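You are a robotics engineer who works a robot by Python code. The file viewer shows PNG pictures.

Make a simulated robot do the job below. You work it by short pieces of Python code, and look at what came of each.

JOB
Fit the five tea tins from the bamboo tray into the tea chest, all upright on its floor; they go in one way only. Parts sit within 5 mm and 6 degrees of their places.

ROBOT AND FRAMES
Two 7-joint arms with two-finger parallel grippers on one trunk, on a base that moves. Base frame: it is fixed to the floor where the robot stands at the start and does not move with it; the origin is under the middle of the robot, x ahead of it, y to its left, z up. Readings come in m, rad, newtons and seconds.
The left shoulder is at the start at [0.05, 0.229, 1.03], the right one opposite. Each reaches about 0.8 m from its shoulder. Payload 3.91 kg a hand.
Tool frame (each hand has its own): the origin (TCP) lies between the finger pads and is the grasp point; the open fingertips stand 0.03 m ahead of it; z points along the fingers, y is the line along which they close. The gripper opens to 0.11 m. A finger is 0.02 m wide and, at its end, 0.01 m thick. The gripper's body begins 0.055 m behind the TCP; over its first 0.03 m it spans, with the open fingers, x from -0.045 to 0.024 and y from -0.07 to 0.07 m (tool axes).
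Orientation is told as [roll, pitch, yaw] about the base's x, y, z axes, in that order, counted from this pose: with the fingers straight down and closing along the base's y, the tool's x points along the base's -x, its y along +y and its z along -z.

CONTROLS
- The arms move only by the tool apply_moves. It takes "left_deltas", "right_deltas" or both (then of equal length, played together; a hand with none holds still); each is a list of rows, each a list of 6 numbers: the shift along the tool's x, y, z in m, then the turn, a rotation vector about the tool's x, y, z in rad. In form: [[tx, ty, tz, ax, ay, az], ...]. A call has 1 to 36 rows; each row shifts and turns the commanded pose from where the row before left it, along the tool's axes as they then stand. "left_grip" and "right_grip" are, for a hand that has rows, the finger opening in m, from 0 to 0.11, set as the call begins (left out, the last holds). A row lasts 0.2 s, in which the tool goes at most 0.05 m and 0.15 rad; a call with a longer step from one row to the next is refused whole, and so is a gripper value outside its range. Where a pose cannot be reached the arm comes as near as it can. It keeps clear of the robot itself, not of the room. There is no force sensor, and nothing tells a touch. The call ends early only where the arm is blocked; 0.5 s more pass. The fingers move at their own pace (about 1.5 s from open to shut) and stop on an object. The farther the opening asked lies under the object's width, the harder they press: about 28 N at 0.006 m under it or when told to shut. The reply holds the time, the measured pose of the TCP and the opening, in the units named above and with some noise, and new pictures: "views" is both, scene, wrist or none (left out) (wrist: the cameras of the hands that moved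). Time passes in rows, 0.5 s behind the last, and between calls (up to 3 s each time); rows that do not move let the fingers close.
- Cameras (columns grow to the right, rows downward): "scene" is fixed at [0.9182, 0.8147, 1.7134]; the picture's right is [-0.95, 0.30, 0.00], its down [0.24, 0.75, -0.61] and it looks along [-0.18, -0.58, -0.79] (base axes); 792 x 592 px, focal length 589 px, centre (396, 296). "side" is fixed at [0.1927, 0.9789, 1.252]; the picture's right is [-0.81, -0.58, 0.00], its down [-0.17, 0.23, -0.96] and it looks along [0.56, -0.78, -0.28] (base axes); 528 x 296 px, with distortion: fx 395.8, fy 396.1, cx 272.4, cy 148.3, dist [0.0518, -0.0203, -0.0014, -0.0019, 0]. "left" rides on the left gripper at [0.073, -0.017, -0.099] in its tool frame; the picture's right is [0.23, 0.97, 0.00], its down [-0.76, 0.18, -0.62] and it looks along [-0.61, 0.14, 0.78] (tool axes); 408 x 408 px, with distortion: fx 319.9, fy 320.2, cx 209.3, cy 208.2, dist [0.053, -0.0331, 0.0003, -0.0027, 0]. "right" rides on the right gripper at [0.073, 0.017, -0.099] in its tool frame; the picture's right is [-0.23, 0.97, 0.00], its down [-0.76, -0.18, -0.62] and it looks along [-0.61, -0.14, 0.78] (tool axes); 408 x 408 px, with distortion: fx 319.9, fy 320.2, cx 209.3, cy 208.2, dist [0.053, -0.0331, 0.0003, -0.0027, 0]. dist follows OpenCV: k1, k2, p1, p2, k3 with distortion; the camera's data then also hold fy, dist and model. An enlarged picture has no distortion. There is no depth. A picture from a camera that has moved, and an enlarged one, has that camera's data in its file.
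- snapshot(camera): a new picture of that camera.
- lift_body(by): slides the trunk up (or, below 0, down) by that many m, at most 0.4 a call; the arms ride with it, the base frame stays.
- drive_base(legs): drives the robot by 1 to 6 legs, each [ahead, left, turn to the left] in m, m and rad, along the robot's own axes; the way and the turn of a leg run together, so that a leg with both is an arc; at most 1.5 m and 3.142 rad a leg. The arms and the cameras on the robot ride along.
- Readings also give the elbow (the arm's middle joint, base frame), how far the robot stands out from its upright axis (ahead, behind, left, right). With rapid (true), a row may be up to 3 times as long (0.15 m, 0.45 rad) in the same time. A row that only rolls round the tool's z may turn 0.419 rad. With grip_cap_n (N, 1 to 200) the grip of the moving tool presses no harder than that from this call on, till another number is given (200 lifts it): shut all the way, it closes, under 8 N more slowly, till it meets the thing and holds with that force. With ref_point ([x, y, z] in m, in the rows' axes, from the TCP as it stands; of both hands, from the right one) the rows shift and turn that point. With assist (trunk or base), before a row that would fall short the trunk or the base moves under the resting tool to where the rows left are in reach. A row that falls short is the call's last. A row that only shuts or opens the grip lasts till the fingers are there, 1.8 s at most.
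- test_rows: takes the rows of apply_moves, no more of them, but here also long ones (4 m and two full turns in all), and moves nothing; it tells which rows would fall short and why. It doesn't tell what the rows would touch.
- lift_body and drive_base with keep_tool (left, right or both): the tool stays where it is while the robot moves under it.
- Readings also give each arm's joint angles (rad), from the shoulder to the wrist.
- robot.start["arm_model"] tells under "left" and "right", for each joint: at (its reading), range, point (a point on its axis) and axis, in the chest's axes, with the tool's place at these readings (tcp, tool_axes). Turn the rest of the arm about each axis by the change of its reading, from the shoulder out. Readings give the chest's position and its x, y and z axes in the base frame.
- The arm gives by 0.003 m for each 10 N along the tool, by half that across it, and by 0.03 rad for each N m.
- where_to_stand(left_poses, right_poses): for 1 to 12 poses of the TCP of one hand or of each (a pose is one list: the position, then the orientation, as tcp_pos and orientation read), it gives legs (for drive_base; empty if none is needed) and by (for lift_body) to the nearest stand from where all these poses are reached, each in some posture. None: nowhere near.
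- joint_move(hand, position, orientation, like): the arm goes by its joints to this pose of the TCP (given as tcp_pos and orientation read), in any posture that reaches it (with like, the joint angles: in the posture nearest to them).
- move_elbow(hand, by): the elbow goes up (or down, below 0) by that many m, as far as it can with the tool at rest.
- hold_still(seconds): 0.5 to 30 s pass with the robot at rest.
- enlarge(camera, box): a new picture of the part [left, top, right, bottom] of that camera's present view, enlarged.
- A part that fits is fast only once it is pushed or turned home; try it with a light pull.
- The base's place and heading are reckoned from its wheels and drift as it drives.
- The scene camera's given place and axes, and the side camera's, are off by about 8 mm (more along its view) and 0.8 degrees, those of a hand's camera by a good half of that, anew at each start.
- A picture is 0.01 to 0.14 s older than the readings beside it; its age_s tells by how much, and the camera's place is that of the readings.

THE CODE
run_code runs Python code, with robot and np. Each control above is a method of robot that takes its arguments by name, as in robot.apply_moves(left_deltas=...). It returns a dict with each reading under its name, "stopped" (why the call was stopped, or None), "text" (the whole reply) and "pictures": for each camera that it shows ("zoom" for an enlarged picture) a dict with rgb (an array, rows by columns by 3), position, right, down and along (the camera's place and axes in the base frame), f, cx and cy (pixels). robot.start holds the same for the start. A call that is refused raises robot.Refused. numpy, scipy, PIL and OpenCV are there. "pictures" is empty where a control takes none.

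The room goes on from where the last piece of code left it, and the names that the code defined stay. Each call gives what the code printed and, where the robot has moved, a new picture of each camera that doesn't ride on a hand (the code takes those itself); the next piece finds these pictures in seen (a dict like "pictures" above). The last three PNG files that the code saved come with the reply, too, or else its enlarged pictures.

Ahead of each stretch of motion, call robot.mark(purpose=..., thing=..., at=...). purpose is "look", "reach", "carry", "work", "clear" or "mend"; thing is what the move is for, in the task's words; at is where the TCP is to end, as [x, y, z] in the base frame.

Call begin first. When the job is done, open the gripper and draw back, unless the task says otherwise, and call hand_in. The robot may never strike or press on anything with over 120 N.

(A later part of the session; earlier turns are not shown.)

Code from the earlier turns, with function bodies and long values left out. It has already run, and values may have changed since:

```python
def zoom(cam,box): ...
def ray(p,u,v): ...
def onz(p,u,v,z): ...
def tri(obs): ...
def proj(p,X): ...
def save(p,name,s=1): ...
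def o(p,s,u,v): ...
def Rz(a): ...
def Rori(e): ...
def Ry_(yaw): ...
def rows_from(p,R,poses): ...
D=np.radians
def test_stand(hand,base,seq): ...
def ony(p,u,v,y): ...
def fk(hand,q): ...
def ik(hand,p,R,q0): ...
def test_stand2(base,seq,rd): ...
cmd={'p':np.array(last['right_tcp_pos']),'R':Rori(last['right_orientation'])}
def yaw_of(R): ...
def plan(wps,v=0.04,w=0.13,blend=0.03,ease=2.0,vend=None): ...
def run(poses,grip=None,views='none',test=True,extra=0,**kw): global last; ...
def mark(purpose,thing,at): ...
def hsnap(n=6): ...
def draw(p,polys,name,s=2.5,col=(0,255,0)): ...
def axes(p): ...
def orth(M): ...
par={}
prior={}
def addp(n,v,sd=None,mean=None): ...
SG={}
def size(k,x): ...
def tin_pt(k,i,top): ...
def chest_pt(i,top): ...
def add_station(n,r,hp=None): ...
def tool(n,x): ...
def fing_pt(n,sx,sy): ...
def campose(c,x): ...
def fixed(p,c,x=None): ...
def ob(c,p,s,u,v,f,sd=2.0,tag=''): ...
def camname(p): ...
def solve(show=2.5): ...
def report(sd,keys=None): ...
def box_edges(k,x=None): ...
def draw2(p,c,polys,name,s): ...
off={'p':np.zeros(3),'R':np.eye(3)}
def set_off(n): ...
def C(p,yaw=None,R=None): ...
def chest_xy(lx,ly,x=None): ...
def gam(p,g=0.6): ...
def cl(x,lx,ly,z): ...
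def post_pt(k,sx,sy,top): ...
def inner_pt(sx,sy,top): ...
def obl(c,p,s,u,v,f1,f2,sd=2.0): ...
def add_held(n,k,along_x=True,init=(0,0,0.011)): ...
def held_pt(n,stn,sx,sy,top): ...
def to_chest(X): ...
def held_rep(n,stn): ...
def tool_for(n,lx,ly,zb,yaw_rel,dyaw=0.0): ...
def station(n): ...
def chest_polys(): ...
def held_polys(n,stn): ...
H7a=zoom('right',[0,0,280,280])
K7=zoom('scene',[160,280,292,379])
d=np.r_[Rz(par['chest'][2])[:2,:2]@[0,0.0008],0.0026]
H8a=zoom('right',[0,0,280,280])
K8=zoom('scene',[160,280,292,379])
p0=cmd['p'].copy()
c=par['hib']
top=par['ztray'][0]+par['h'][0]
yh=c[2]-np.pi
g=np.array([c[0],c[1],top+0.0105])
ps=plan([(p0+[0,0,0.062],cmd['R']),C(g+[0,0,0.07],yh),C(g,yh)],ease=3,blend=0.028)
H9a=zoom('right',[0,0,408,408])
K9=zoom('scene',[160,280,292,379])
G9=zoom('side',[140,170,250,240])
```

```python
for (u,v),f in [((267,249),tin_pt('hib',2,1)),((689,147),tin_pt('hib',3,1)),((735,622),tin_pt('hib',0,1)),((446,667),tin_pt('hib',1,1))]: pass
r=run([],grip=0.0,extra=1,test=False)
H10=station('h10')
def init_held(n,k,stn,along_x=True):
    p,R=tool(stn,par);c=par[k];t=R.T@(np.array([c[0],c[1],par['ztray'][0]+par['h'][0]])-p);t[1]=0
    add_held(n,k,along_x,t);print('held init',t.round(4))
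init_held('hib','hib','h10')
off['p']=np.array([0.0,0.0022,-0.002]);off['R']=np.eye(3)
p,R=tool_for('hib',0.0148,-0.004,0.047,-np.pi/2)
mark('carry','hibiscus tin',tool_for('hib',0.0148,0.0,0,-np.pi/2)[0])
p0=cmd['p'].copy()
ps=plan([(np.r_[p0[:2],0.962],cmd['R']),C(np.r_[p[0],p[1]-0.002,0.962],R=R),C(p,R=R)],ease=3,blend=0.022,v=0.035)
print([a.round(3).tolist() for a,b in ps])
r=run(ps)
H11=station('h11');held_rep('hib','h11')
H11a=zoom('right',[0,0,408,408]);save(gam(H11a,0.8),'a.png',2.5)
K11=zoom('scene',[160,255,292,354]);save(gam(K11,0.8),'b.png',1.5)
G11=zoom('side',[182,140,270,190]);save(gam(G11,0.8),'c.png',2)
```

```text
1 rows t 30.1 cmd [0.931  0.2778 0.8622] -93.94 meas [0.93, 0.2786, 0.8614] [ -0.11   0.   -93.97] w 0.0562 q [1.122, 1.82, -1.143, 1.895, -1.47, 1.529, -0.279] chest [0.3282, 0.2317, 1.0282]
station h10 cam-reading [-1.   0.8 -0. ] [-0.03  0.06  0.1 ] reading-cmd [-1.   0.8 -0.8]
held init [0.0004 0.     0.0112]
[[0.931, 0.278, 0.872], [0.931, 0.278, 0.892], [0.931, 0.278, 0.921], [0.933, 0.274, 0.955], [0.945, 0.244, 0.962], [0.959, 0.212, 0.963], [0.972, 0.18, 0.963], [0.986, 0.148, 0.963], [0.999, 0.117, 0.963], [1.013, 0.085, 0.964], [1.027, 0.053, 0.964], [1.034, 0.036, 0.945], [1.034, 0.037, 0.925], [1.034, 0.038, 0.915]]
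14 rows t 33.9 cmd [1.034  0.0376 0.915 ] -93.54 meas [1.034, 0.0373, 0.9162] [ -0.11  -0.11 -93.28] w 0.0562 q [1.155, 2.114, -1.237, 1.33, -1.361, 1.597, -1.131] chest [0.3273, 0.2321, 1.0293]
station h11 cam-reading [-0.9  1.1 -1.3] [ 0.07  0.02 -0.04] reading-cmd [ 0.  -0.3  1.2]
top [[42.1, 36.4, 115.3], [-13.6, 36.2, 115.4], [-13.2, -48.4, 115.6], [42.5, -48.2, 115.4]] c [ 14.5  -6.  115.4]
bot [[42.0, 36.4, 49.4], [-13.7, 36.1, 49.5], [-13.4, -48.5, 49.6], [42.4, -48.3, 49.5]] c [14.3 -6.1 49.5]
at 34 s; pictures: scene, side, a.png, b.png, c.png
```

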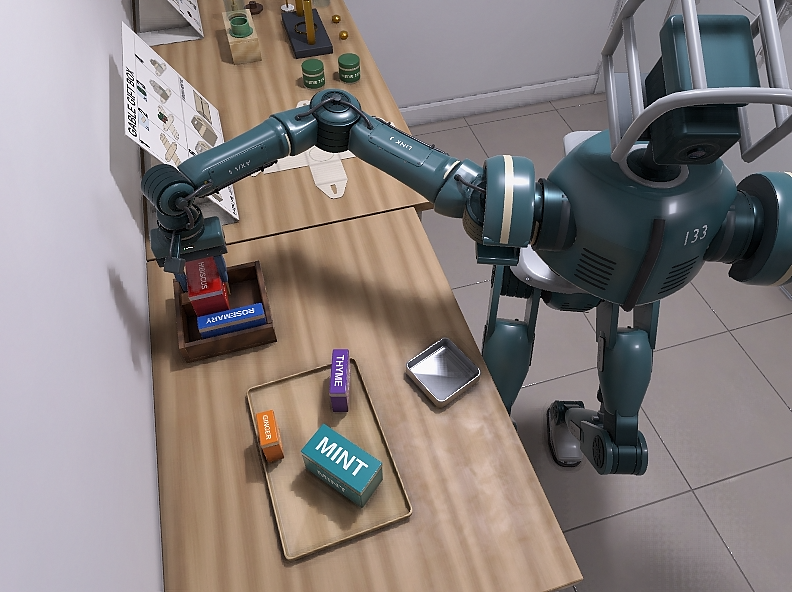

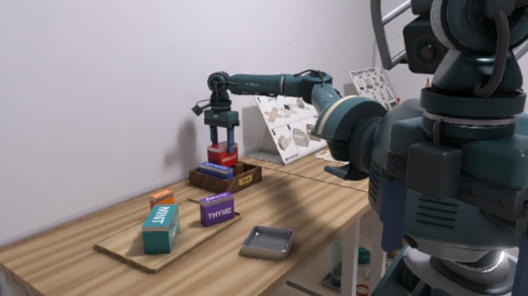

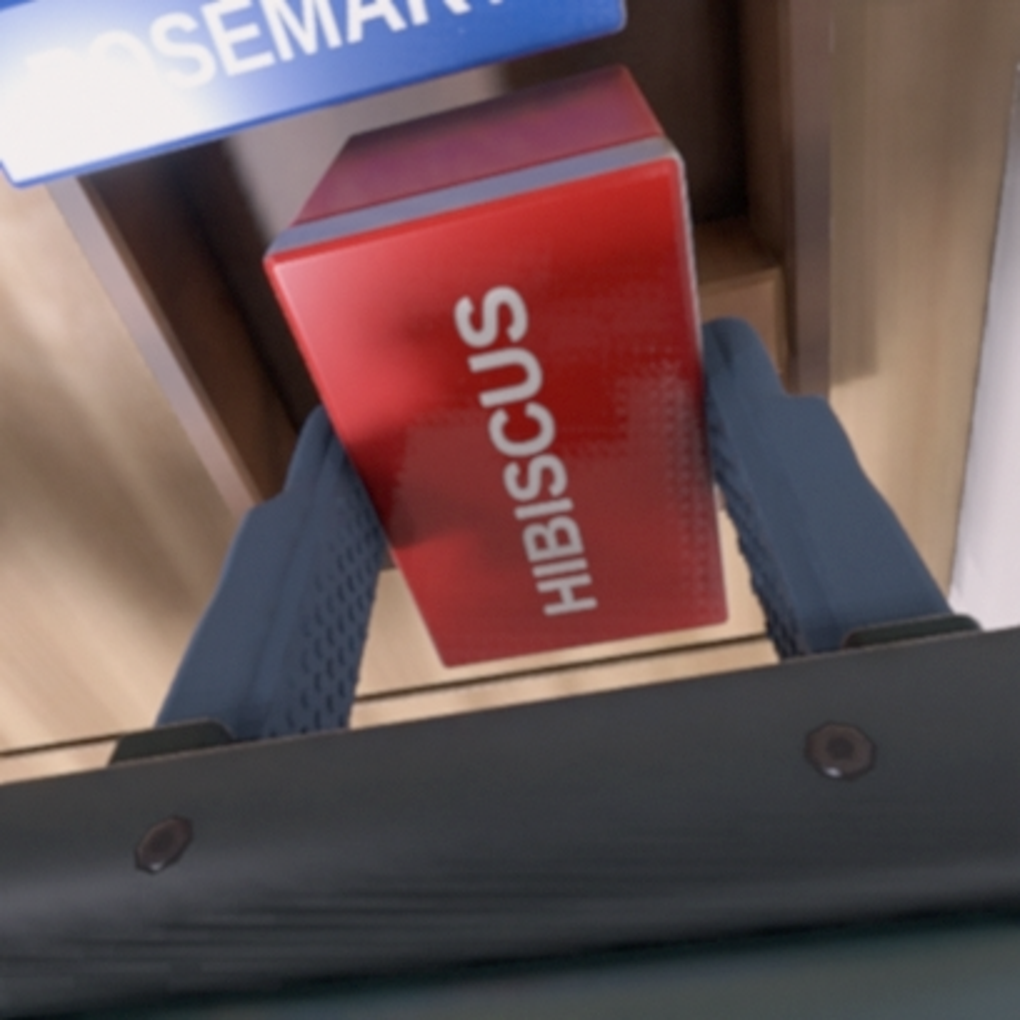

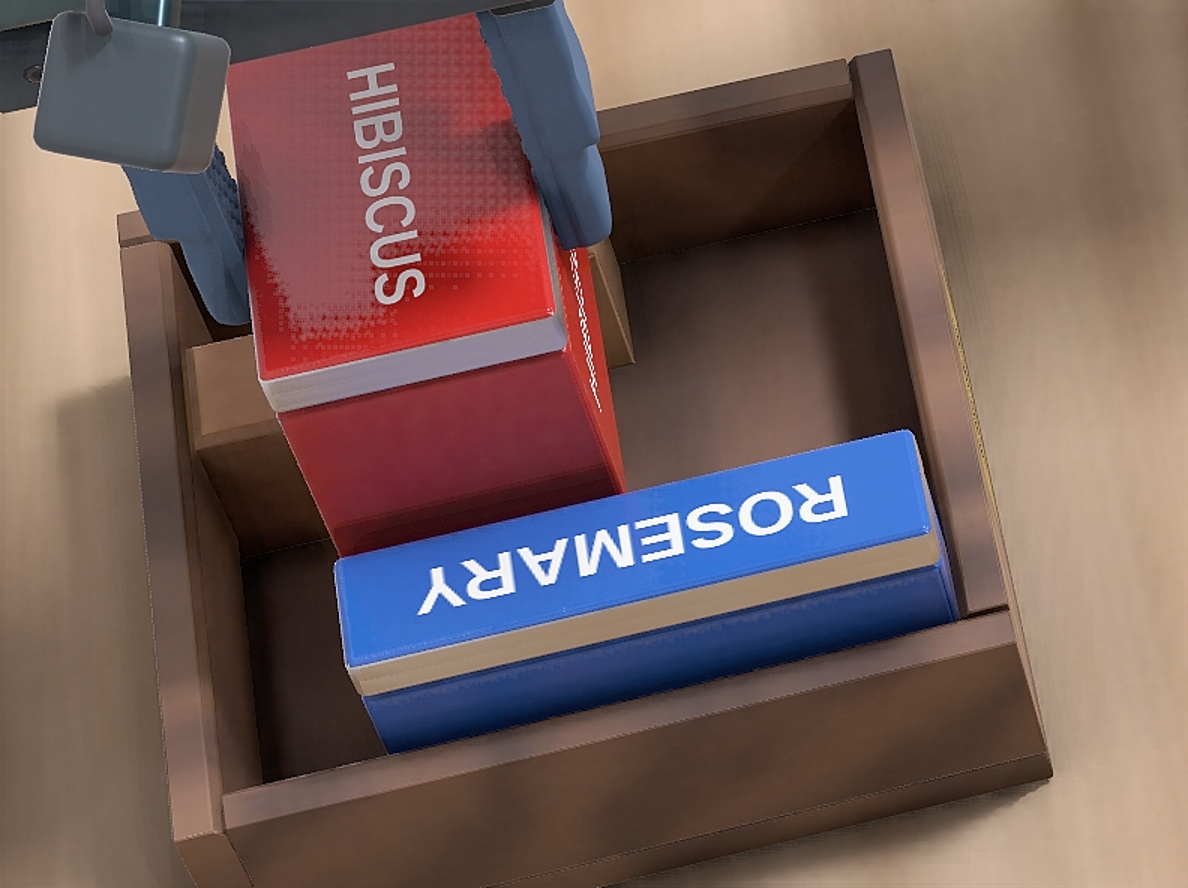

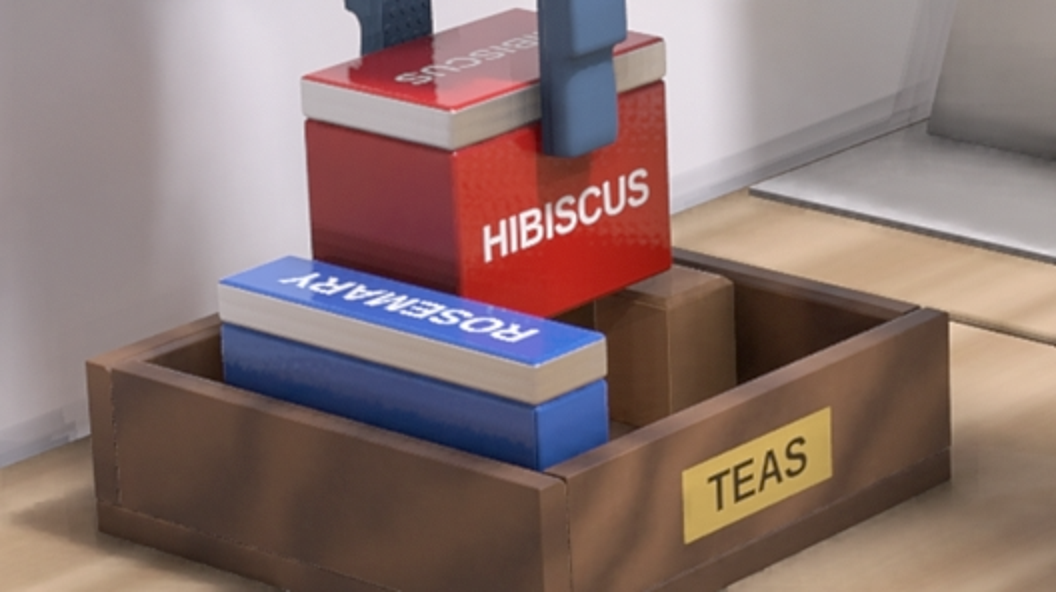

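```python
PL={}
def add_placed(k,lx,ly,along_x):
    PL[k]=along_x;addp('pl_'+k,[lx,ly,0],[0.01,0.01,0.1])
def pl_pt(k,sx,sy,top=1):
    def f(x):
        s_=size(k,x);s_=s_ if PL[k] else s_[::-1];e=x['pl_'+k];l=Rz(e[2])[:2,:2]@(np.array([sx,sy])*s_/2)+e[:2]
        return cl(x,l[0],l[1],x['cdim'][4]+(x['h'][0] if top else 0))
    return f
def pl_rep(k):
    Q=to_chest([pl_pt(k,sx,sy)(par) for sx,sy in SG['chest']])*1000
    print(k,'c',(par['pl_'+k][:2]*1000).round(1),'yaw',np.degrees(par['pl_'+k][2]).round(2),Q[:,:2].round(1).tolist())
def pl_polys(): return [np.array([pl_pt(k,sx,sy)(par) for sx,sy in SG['chest']]) for k in PL]
add_placed('ros',-0.015,0.058,True)
for s_,uv in [((1,-1),(333,559)),((-1,-1),(911,428)),((-1,1),(932,534)),((1,1),(347,670))]: ob('scene',K11,1.5,*uv,pl_pt('ros',*s_),2.5,'plr')
for s_,uv in [((1,1),(217,281)),((1,-1),(291,256)),((-1,-1),(606,335)),((-1,1),(534,367))]: ob('side',G11,2,*uv,pl_pt('ros',*s_),2.5,'plr')
for s_,uv in [((-1,-1),(15,189)),((1,-1),(625,29))]: ob('h11',H11a,2.5,*uv,pl_pt('ros',*s_),3,'plr')
for s_,uv in [((1,-1,1),(262,259)),((1,1,1),(682,155)),((-1,1,1),(728,623)),((-1,-1,1),(444,668)),((1,-1,0),(349,138)),((1,1,0),(626,63))]: ob('h11',H11a,2.5,*uv,held_pt('hib','h11',*s_),3,'hh'+str(s_))
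for s_,uv in [((1,1,1),(261,383)),((1,-1,1),(557,314)),((-1,1,1),(226,66))]: ob('scene',K11,1.5,*uv,held_pt('hib','h11',*s_),2.5,'hh'+str(s_))
for s_,uv in [((1,1,1),(301,77)),((1,-1,1),(450,112)),((-1,-1,1),(665,38)),((-1,1,1),(518,8)),((-1,-1,0),(671,267))]: ob('side',G11,2,*uv,held_pt('hib','h11',*s_),2.5,'hh'+str(s_))
for uv in [(831,10),(830,385)]: obl('h11',H11a,2.5,*uv,chest_pt(0,1),chest_pt(3,1),2.5)
for uv in [(48,188),(235,510)]: obl('h11',H11a,2.5,*uv,chest_pt(1,1),chest_pt(2,1),2.5)
ob('h11',H11a,2.5,779,266,post_pt('postA',1,1,1),3,'pa')
sd=solve();report(sd,['mount','cell','h','ztray','chest','cdim','inner','held_hib','st_h11']);held_rep('hib','h11');pl_rep('ros')
```

```text
rms 0.51 []
mount [ 0.0006 -0.0023  0.0018 -0.0029  0.0048  0.0031] +- [0.0004 0.0003 0.0008 0.002  0.002  0.0018]
cell [0.029  0.0021] +- [0.0001 0.0002]
h [0.0662] +- [0.0003]
ztray [0.7841] +- [0.0008]
chest [ 1.0193  0.0446 -0.0618] +- [0.0004 0.0005 0.0022]
cdim [0.1659 0.1657 0.8289 0.7795 0.7898] +- [0.0005 0.0005 0.0008 0.0009 0.0009]
inner [0.0731 0.073  0.0022] +- [0.0003 0.0003 0.0005]
held_hib [ 0.     -0.      0.0109 -0.003   0.0003  0.    ] +- [0.0004 0.0003 0.0008 0.0059 0.0045 0.0041]
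st_h11 [-0.      0.0004 -0.0003  0.      0.0002 -0.0002] +- [0.0004 0.0005 0.0004 0.0017 0.0016 0.0016]
top [[42.3, 37.2, 114.6], [-13.6, 36.9, 114.5], [-13.2, -47.9, 114.6], [42.6, -47.7, 114.7]] c [ 14.5  -5.4 114.6]
bot [[42.3, 37.1, 48.3], [-13.5, 36.9, 48.3], [-13.2, -48.0, 48.4], [42.7, -47.8, 48.4]] c [14.6 -5.4 48.4]
ros c [-15.4  58.5] yaw -0.05 [[41.6, 45.1], [-72.3, 45.2], [-72.3, 72.0], [41.6, 71.9]]
at 34 s; pictures: none, as the robot has not moved
```

```python
set_off('h11')
p,R=tool_for('hib',0.0148,0.0006,0.042,-np.pi/2)
r=run(plan([C(p,R=R)],v=0.01))
H12=station('h12');held_rep('hib','h12')
def views(n,stn,hb=[0,0,340,340],sb=[160,255,292,354],gb=[182,140,270,190],ov=True):
    Ls=(chest_polys()+pl_polys()+(held_polys(n,stn) if n else [])) if ov else []
    a=zoom('right',hb);b=zoom('scene',sb);c=zoom('side',gb)
    draw2(gam(a,0.8),stn,Ls,'a.png',2.5);draw2(gam(b,0.8),'scene',Ls,'b.png',1.5);draw2(gam(c,0.8),'side',Ls,'c.png',2)
    return a,b,c
V12=views('hib','h12')
```

```text
off mm [-0.5  0.7  0.2] deg [-0.07  0.14  0.23]
3 rows t 35.0 cmd [1.0346 0.0435 0.9087] -93.77 meas [1.0341, 0.045, 0.9087] [ -0.29  -0.11 -93.85] w 0.0562 q [1.155, 2.107, -1.25, 1.342, -1.36, 1.581, -1.103] chest [0.3273, 0.2321, 1.0293]
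station h12 cam-reading [ 1.6  0.4 -1.8] [ 0.1  -0.1   0.02] reading-cmd [-0.5  1.5  0. ]
top [[43.7, 43.9, 107.0], [-12.2, 44.2, 107.1], [-12.6, -40.7, 107.2], [43.2, -41.0, 107.1]] c [ 15.5   1.6 107.1]
bot [[43.6, 43.8, 40.8], [-12.3, 44.1, 40.9], [-12.7, -40.7, 40.9], [43.1, -41.0, 40.9]] c [15.4  1.5 40.9]
at 35 s; pictures: scene, side, a.png, b.png, c.png
```

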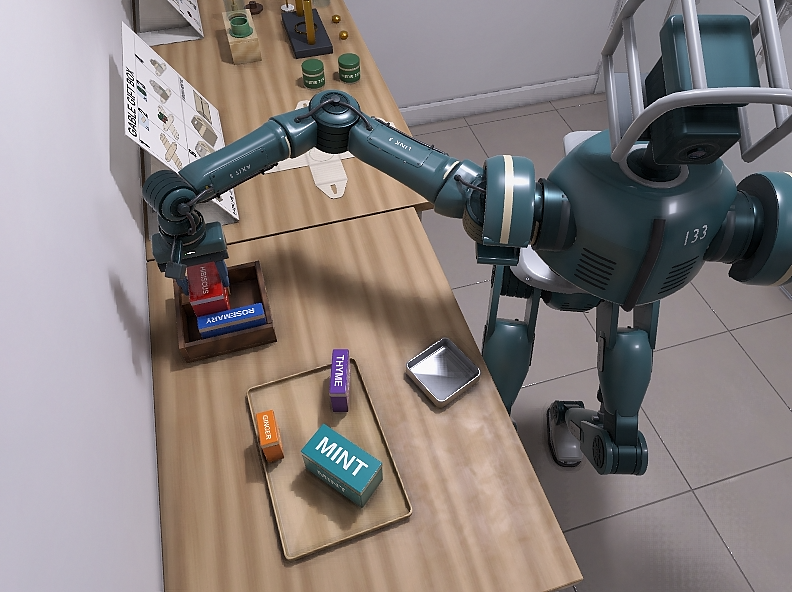

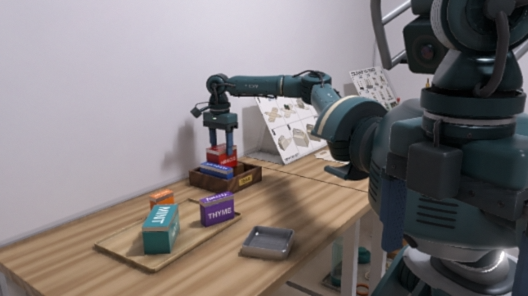

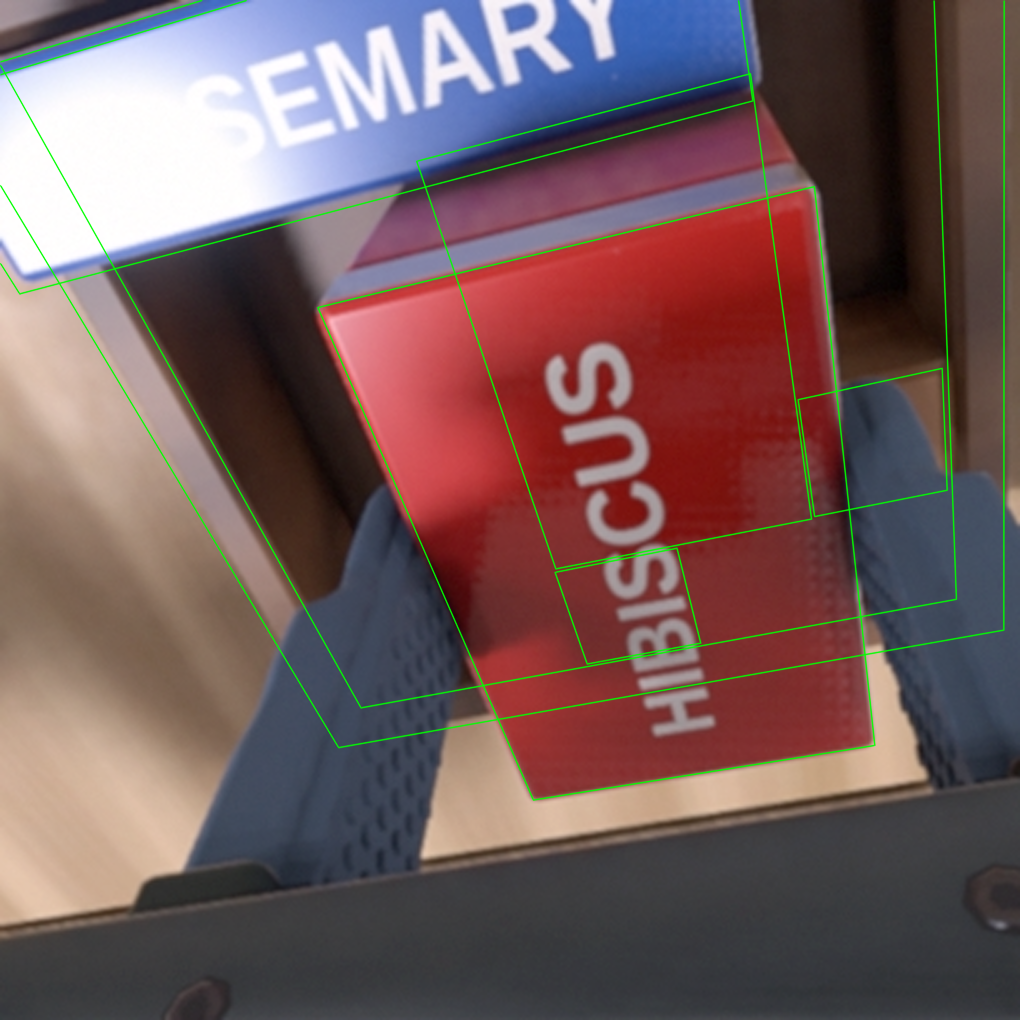

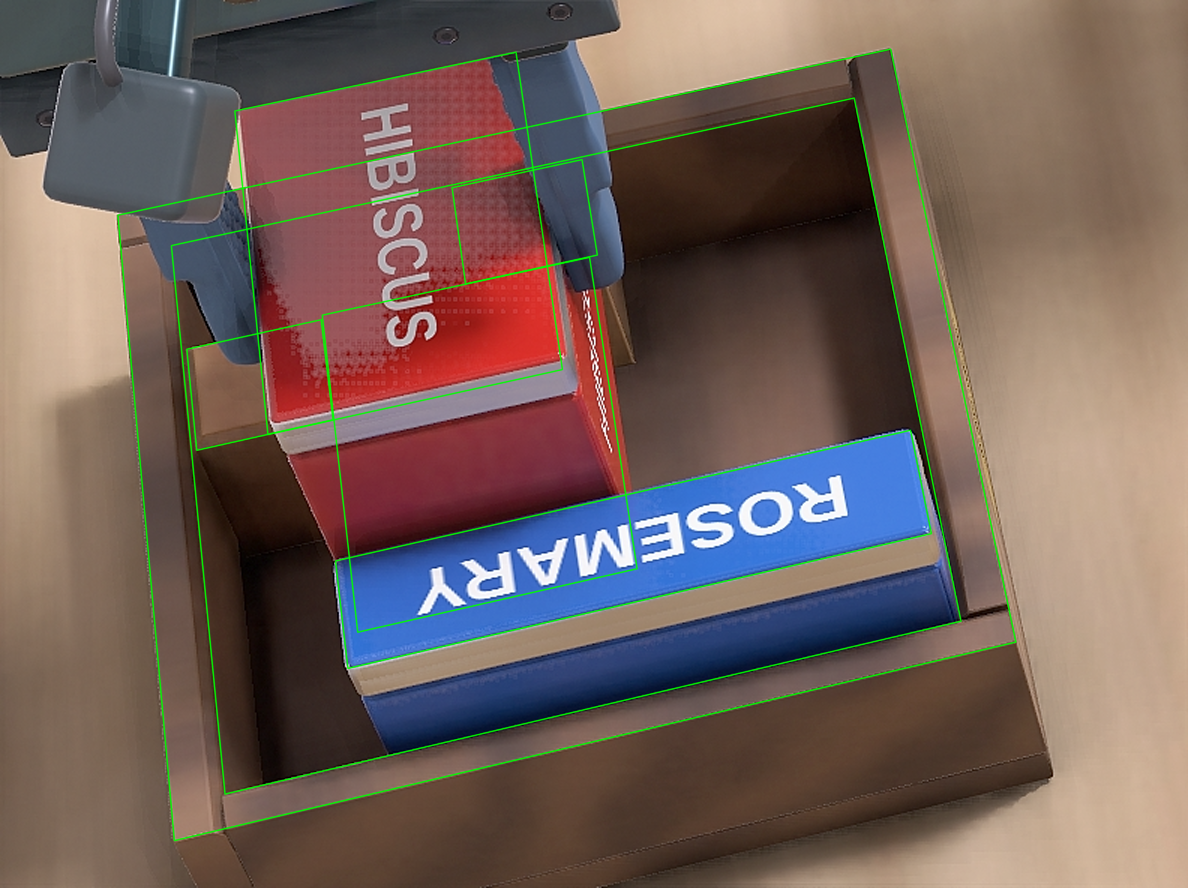

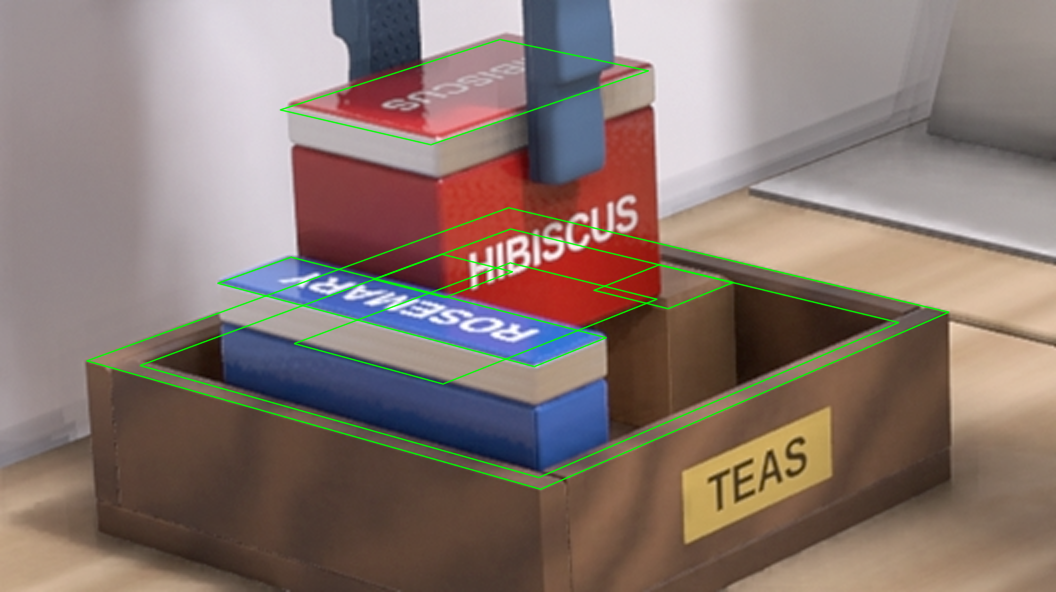

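```python
a,b,c=V12
for s_,uv in [((-1,-1),(22,283)),((1,-1),(762,86))]: ob('h12',a,2.5,*uv,pl_pt('ros',*s_),3,'plr')
for s_,uv in [((1,1,1),(273,425)),((1,-1,1),(568,358)),((-1,1,1),(239,108))]: ob('scene',b,1.5,*uv,held_pt('hib','h12',*s_),2.5,'hh12'+str(s_))
for s_,uv in [((1,1,1),(287,104)),((1,-1,1),(436,139)),((-1,-1,1),(654,64)),((-1,1,1),(507,34)),((-1,-1,0),(660,296))]: ob('side',c,2,*uv,held_pt('hib','h12',*s_),2.5,'hh12'+str(s_))
prior['st_h12']=(np.zeros(6),np.array([0.001]*3+[D(0.15)]*3))
sd=solve();report(sd,['st_h12','held_hib']);held_rep('hib','h12');pl_rep('ros');set_off('h12')
```

```text
rms 0.53 []
st_h12 [-0.0012 -0.0008  0.0008  0.0002 -0.0001  0.0008] +- [0.0005 0.0005 0.0005 0.0024 0.0024 0.0023]
held_hib [-0.     -0.      0.0107 -0.0027  0.0026 -0.0015] +- [0.0004 0.0002 0.0008 0.005  0.0038 0.0035]
top [[42.3, 42.9, 108.1], [-13.5, 43.1, 108.2], [-13.8, -41.7, 108.0], [42.0, -41.9, 108.0]] c [ 14.2   0.6 108.1]
bot [[42.2, 43.0, 41.8], [-13.6, 43.2, 41.9], [-13.9, -41.6, 41.8], [41.9, -41.8, 41.7]] c [14.1  0.7 41.8]
ros c [-15.4  58.6] yaw -0.02 [[41.5, 45.2], [-72.3, 45.2], [-72.3, 72.1], [41.5, 72.0]]
off mm [-0.8  0.8 -0.1] deg [-0.1   0.2  -0.03]
at 35 s; pictures: none, as the robot has not moved
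```

```python
p,R=tool_for('hib',0.0148,0.0006,0.0,-np.pi/2)
r=run(plan([C(p,R=R)],v=0.012))
H13=station('h13');held_rep('hib','h13')
V13=views('hib','h13')
```

```text
6 rows t 36.5 cmd [1.0352 0.0435 0.8669] -93.57 meas [1.0352, 0.0455, 0.8655] [-2.300e-01 -6.000e-02 -9.339e+01] w 0.0562 q [1.204, 2.089, -1.389, 1.358, -1.365, 1.478, -1.108] chest [0.3274, 0.2321, 1.0291]
station h13 cam-reading [1.3 0.4 1.5] [ 0.02 -0.1   0.05] reading-cmd [ 0.   2.  -1.4]
top [[44.0, 44.6, 65.9], [-11.8, 44.3, 65.9], [-11.5, -40.5, 65.7], [44.3, -40.3, 65.7]] c [16.3  2.  65.8]
bot [[44.0, 44.7, -0.4], [-11.9, 44.5, -0.4], [-11.5, -40.4, -0.5], [44.3, -40.1, -0.6]] c [16.2  2.2 -0.5]
at 37 s; pictures: scene, side, a.png, b.png, c.png
```

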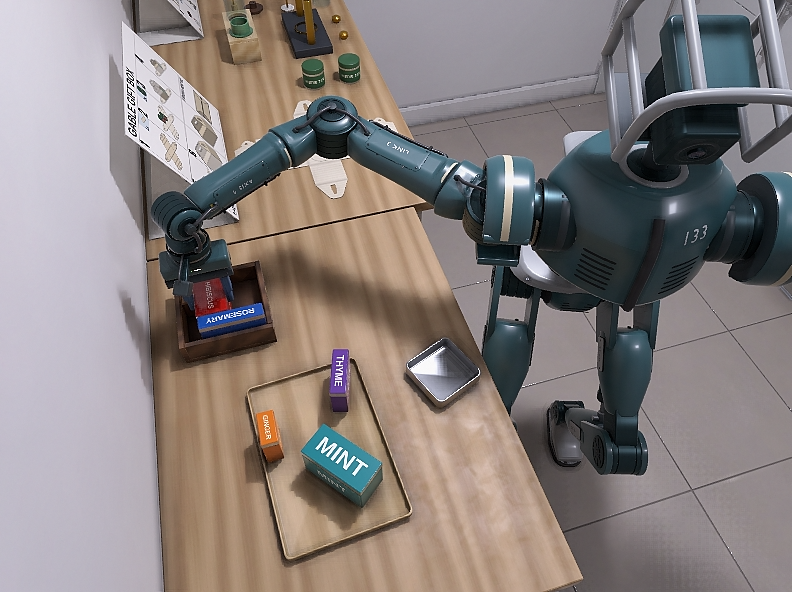

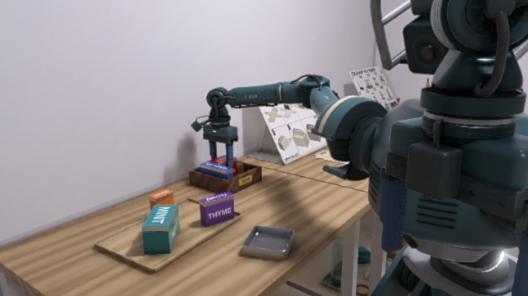

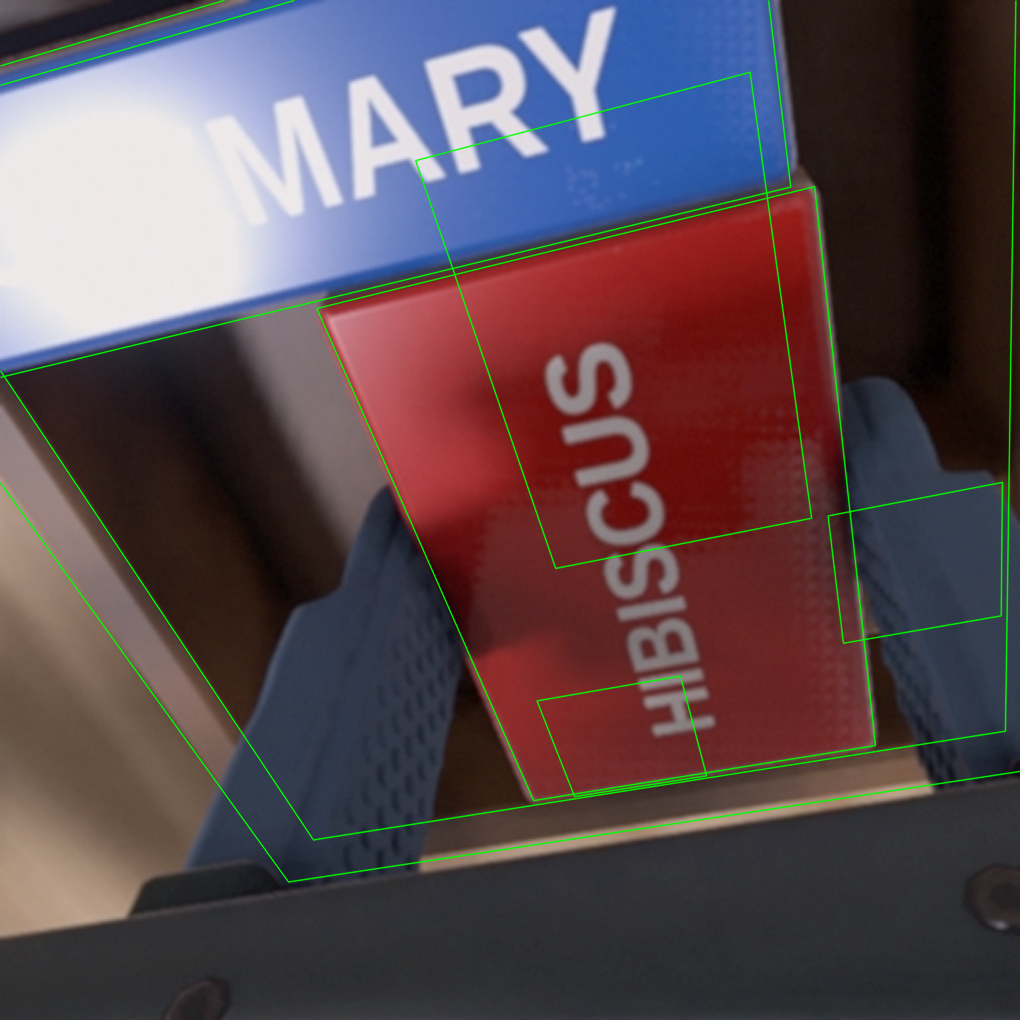

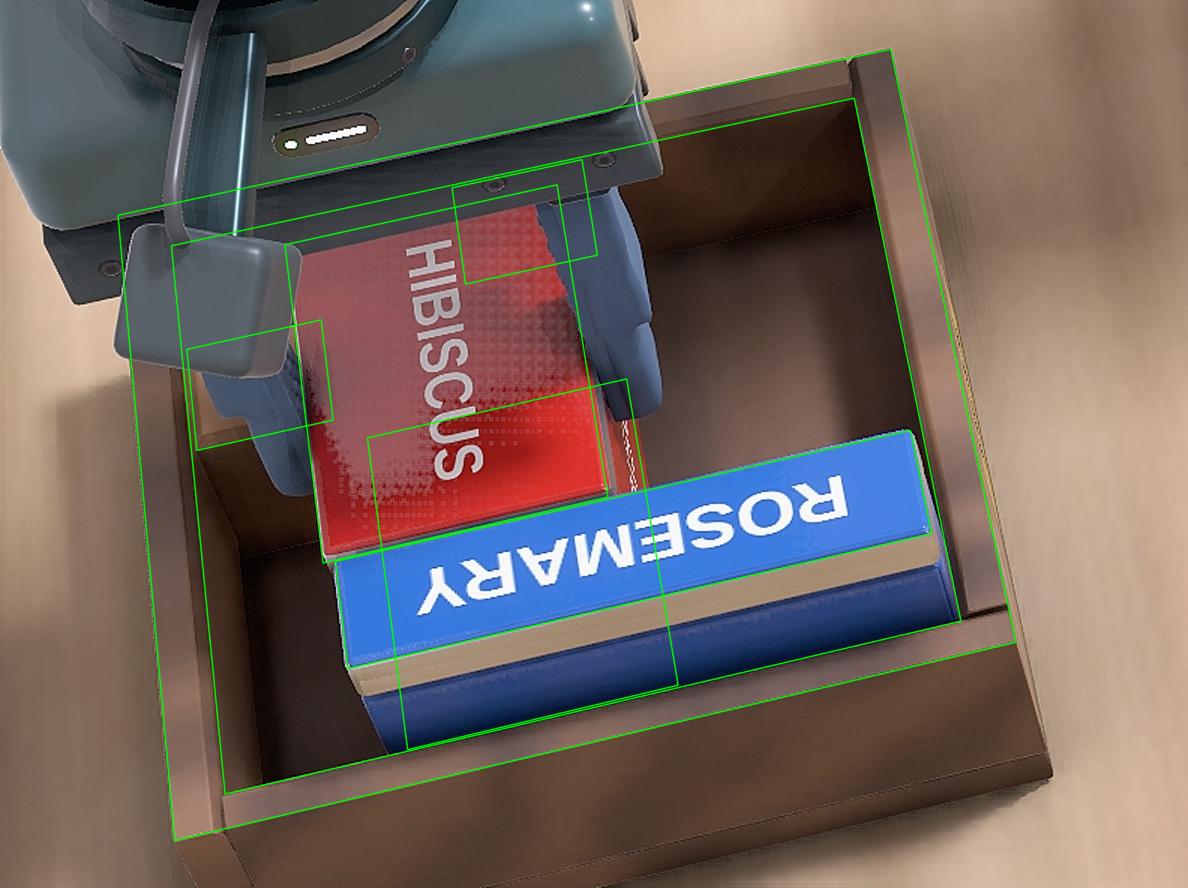

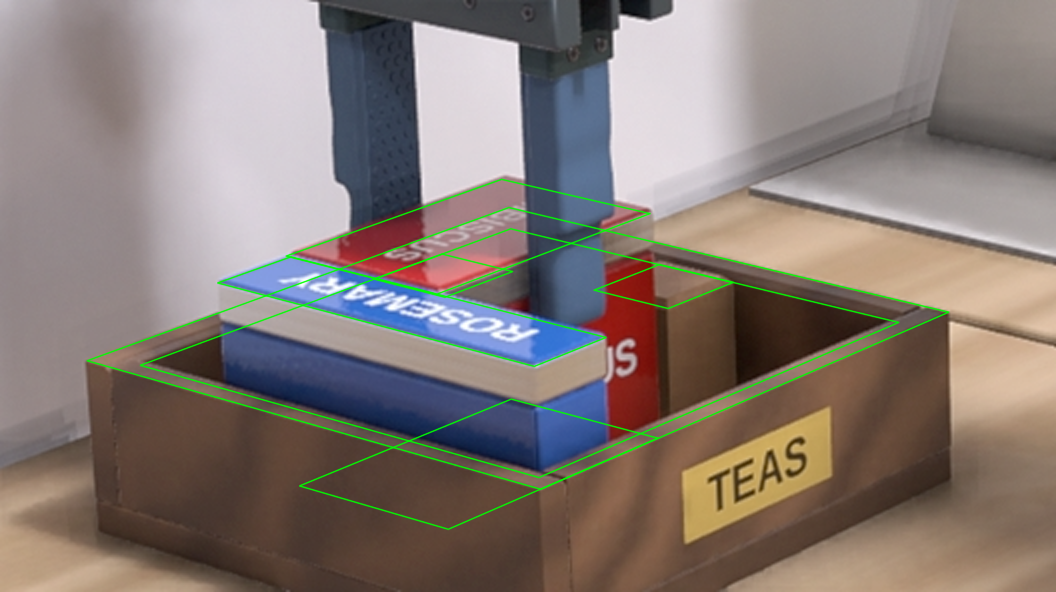

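```python
p0=cmd['p'].copy()
mark('clear','hibiscus tin',p0+[0,0,0.06])
r=run([],grip=0.068,extra=1,test=False)
off['p']=np.array([-0.0007,0.0005,-0.0015]);off['R']=np.eye(3)
c=par['min'];top=par['ztray'][0]+par['h'][0];ym=c[2]-np.pi
g=np.array([c[0]-0.041*np.cos(c[2]),c[1]-0.041*np.sin(c[2]),top+0.0075])
mark('reach','mint tin',g)
ps=plan([(p0+[0,0,0.064],cmd['R']),C(g+[0,0,0.073],ym),C(g,ym)],ease=3,blend=0.026)
print([a.round(3).tolist() for a,b in ps])
r=run(ps)
H14=station('h14')
H14a=zoom('right',[0,0,408,408]);draw2(H14a,'h14',box_edges('thy')+box_edges('min')+box_edges('gin'),'a.png',2.5)
K14=zoom('scene',[160,255,292,354]);draw2(gam(K14,0.8),'scene',chest_polys()+pl_polys(),'b.png',1.5)
G14=zoom('side',[115,175,225,260]);save(G14,'c.png',2)
p,R=tool('h14',par);print('mint in tool',(R.T@(np.array([c[0],c[1],top])-p)).round(4))
```

```text
1 rows t 37.1 cmd [1.0352 0.0435 0.8669] -93.57 meas [1.0348, 0.0455, 0.8654] [-2.300e-01  6.000e-02 -9.339e+01] w 0.0681 q [1.204, 2.091, -1.389, 1.361, -1.365, 1.477, -1.108] chest [0.3273, 0.2321, 1.0291]
[[1.035, 0.044, 0.878], [1.035, 0.044, 0.9], [1.031, 0.055, 0.928], [1.02, 0.091, 0.931], [1.008, 0.128, 0.931], [0.996, 0.164, 0.931], [0.984, 0.201, 0.931], [0.972, 0.238, 0.932], [0.96, 0.274, 0.932], [0.949, 0.311, 0.932], [0.937, 0.347, 0.932], [0.926, 0.382, 0.924], [0.924, 0.387, 0.892], [0.924, 0.387, 0.87], [0.924, 0.387, 0.859]]
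15 rows t 40.5 cmd [0.9239 0.3865 0.8592] -54.67 meas [0.9258, 0.3857, 0.8608] [ -0.17   0.17 -54.66] w 0.0681 q [1.0, 1.44, -0.878, 1.731, -1.616, 1.707, -0.794] chest [0.3276, 0.2326, 1.0323]
station h14 cam-reading [-0.6  0.9  1.2] [ 0.12  0.11 -0.  ] reading-cmd [ 1.9 -0.8  1.6]
mint in tool [ 0.043  -0.0013  0.0114]
at 41 s; pictures: scene, side, a.png, b.png, c.png
```

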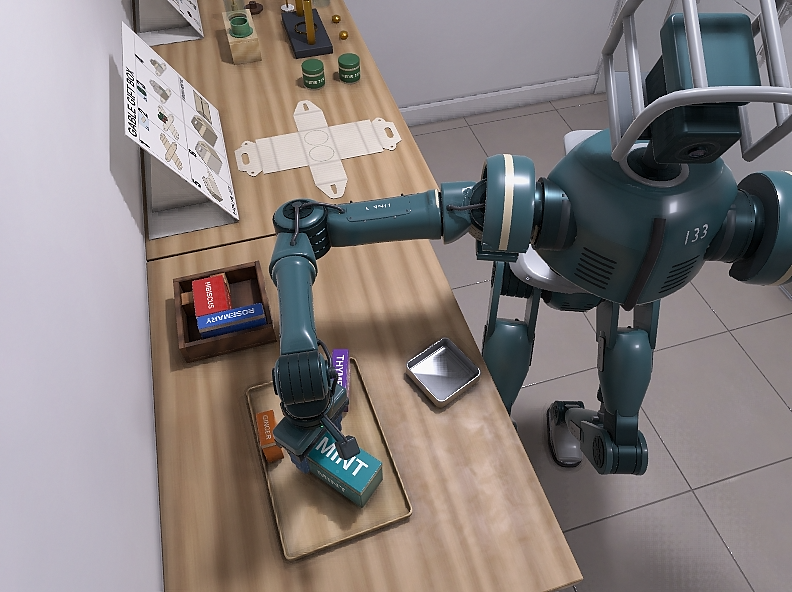

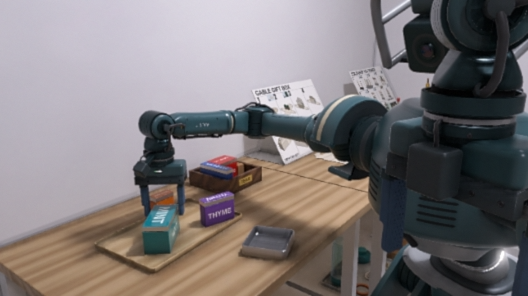

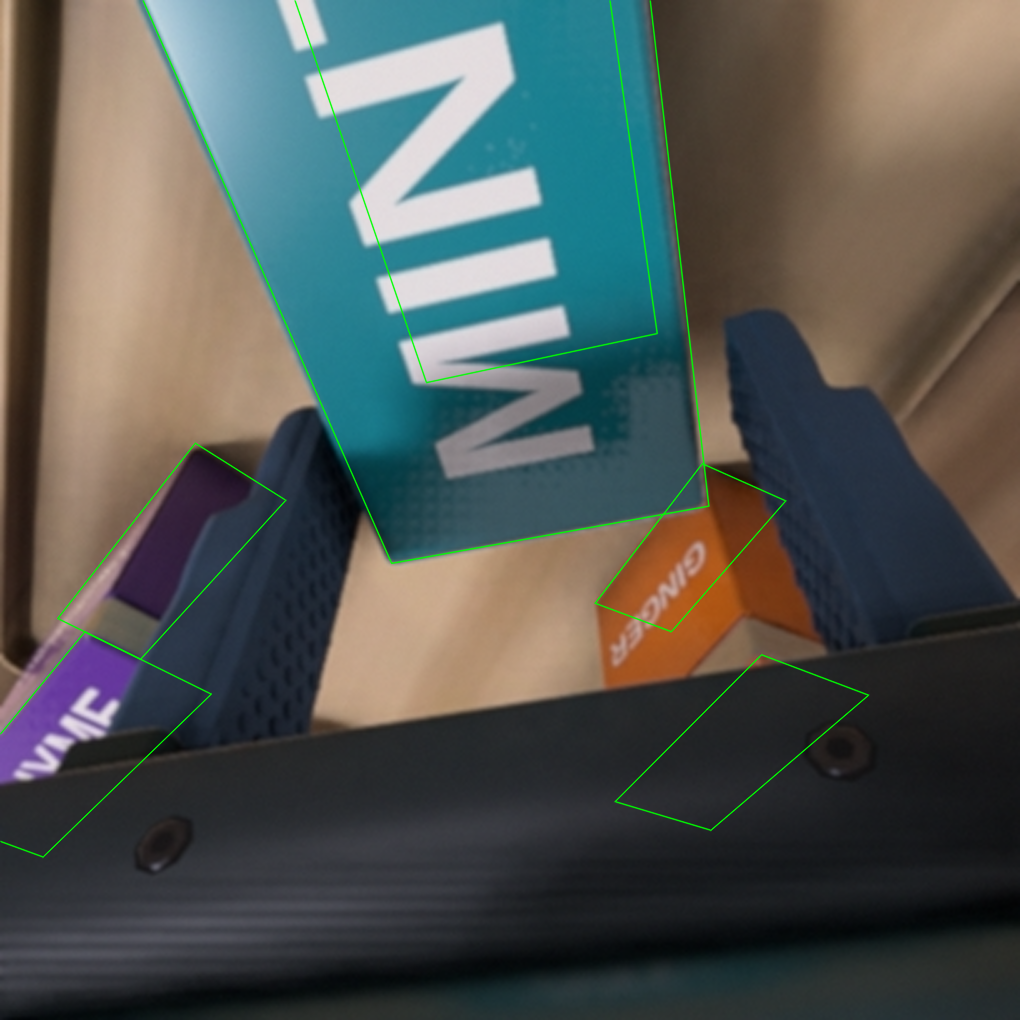

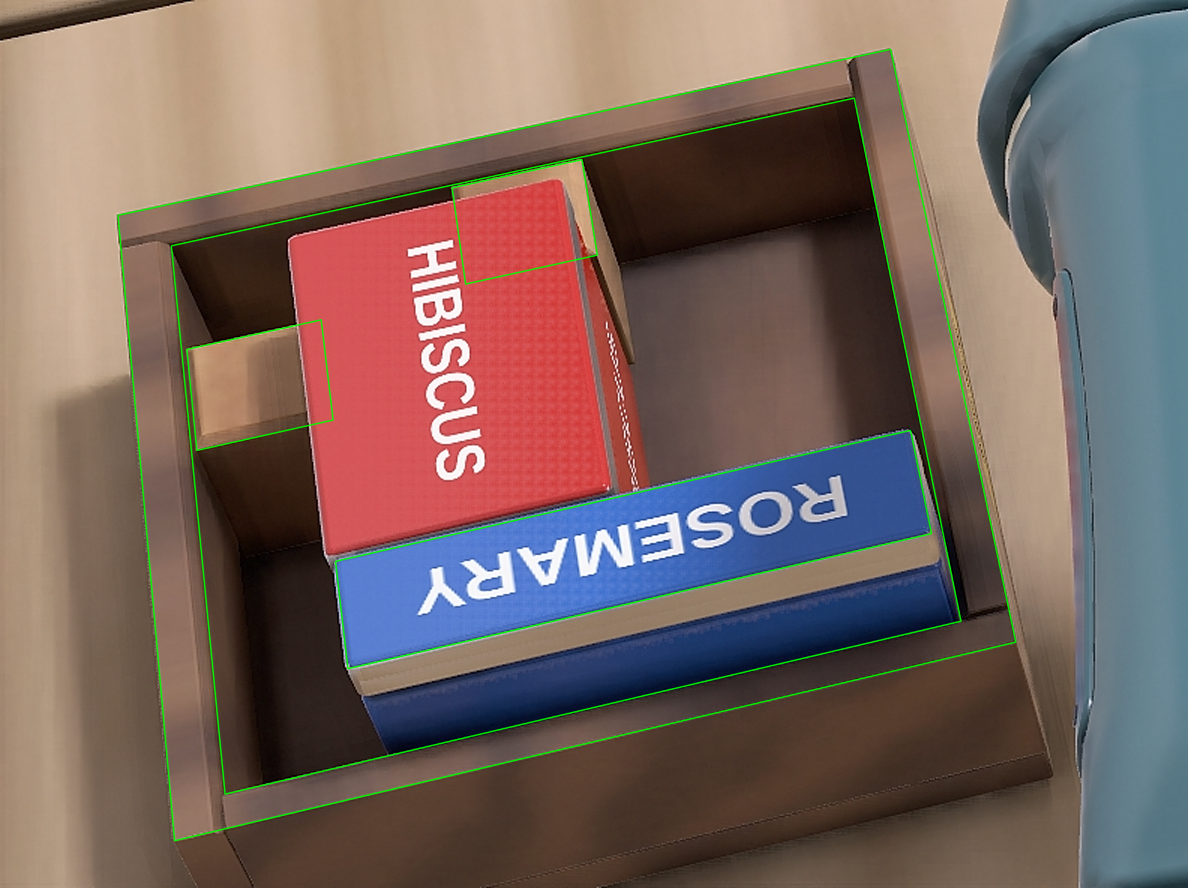

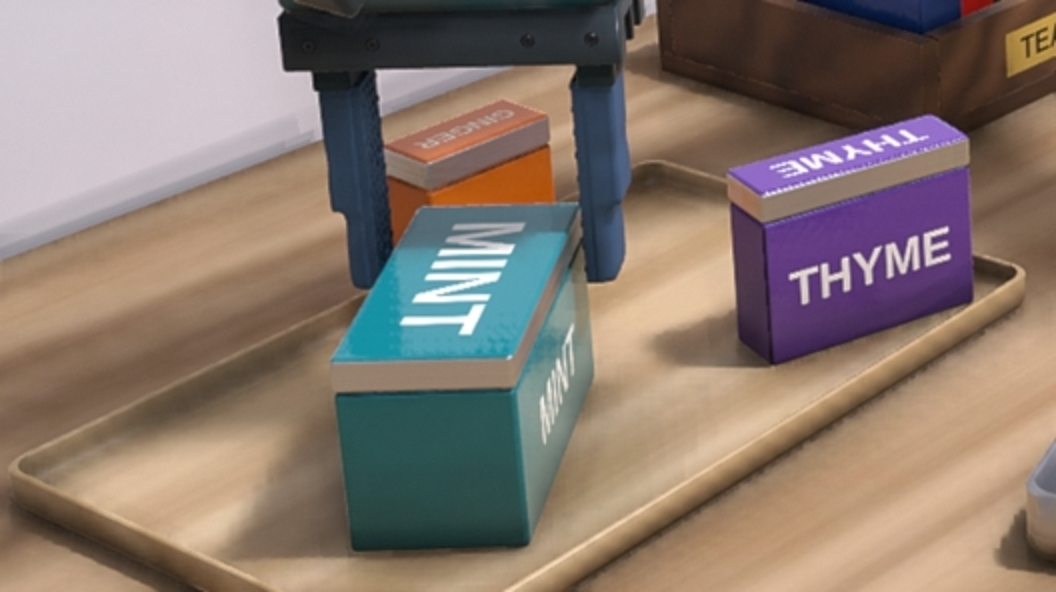

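```python
add_placed('hib',0.015,0.001,False)
for s_,uv in [((1,-1),(287,237)),((-1,-1),(561,177)),((-1,1),(612,491)),((1,1),(326,558))]: ob('scene',K14,1.5,*uv,pl_pt('hib',*s_),2.5,'plh')
r=run([(cmd['p']+cmd['R']@np.array([0.0013,-0.0014,0.0038]),cmd['R'])])
r=run([],grip=0.0,extra=1,test=False)
H15=station('h15');init_held('min','min','h15')
H15a=zoom('right',[60,0,340,280])
mark('carry','mint tin',tool_for('min',-0.0435,-0.014,0,-np.pi/2)[0])
r=run(plan([(cmd['p']+[0,0,0.03],cmd['R'])],v=0.012))
H16=station('h16')
H16a=zoom('right',[60,0,340,280]);draw2(H16a,'h16',held_polys('min','h16'),'a.png',2.5)
G16=zoom('side',[115,170,225,255]);draw2(G16,'side',held_polys('min','h16'),'c.png',2)
K16=zoom('scene',[270,400,402,515]);draw2(K16,'scene',held_polys('min','h16'),'b.png',1.5)
```

```text
1 rows t 41.2 cmd [0.922  0.3868 0.8554] -54.67 meas [0.9224, 0.3869, 0.8577] [ -0.06   0.17 -54.66] w 0.0681 q [0.99, 1.443, -0.883, 1.747, -1.616, 1.691, -0.782] chest [0.3276, 0.2326, 1.0323]
1 rows t 42.1 cmd [0.922  0.3868 0.8554] -54.67 meas [0.9225, 0.3869, 0.8577] [ -0.06   0.17 -54.66] w 0.0561 q [0.99, 1.443, -0.883, 1.747, -1.616, 1.691, -0.782] chest [0.3276, 0.2326, 1.0323]
station h15 cam-reading [ 0.3  0.  -1.1] [ 0.09  0.14 -0.03] reading-cmd [0.5 0.1 2.3]
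held init [0.0407 0.     0.0071]
5 rows t 43.4 cmd [0.922  0.3868 0.8854] -54.67 meas [0.923, 0.3884, 0.8866] [ -0.06   0.11 -54.66] w 0.0561 q [1.047, 1.422, -0.843, 1.733, -1.607, 1.789, -0.778] chest [0.3276, 0.2326, 1.0323]
station h16 cam-reading [ 0.1  0.4 -0.4] [ 0.03  0.04 -0.13] reading-cmd [1.  1.6 1.2]
at 43 s; pictures: scene, side, a.png, c.png, b.png
```

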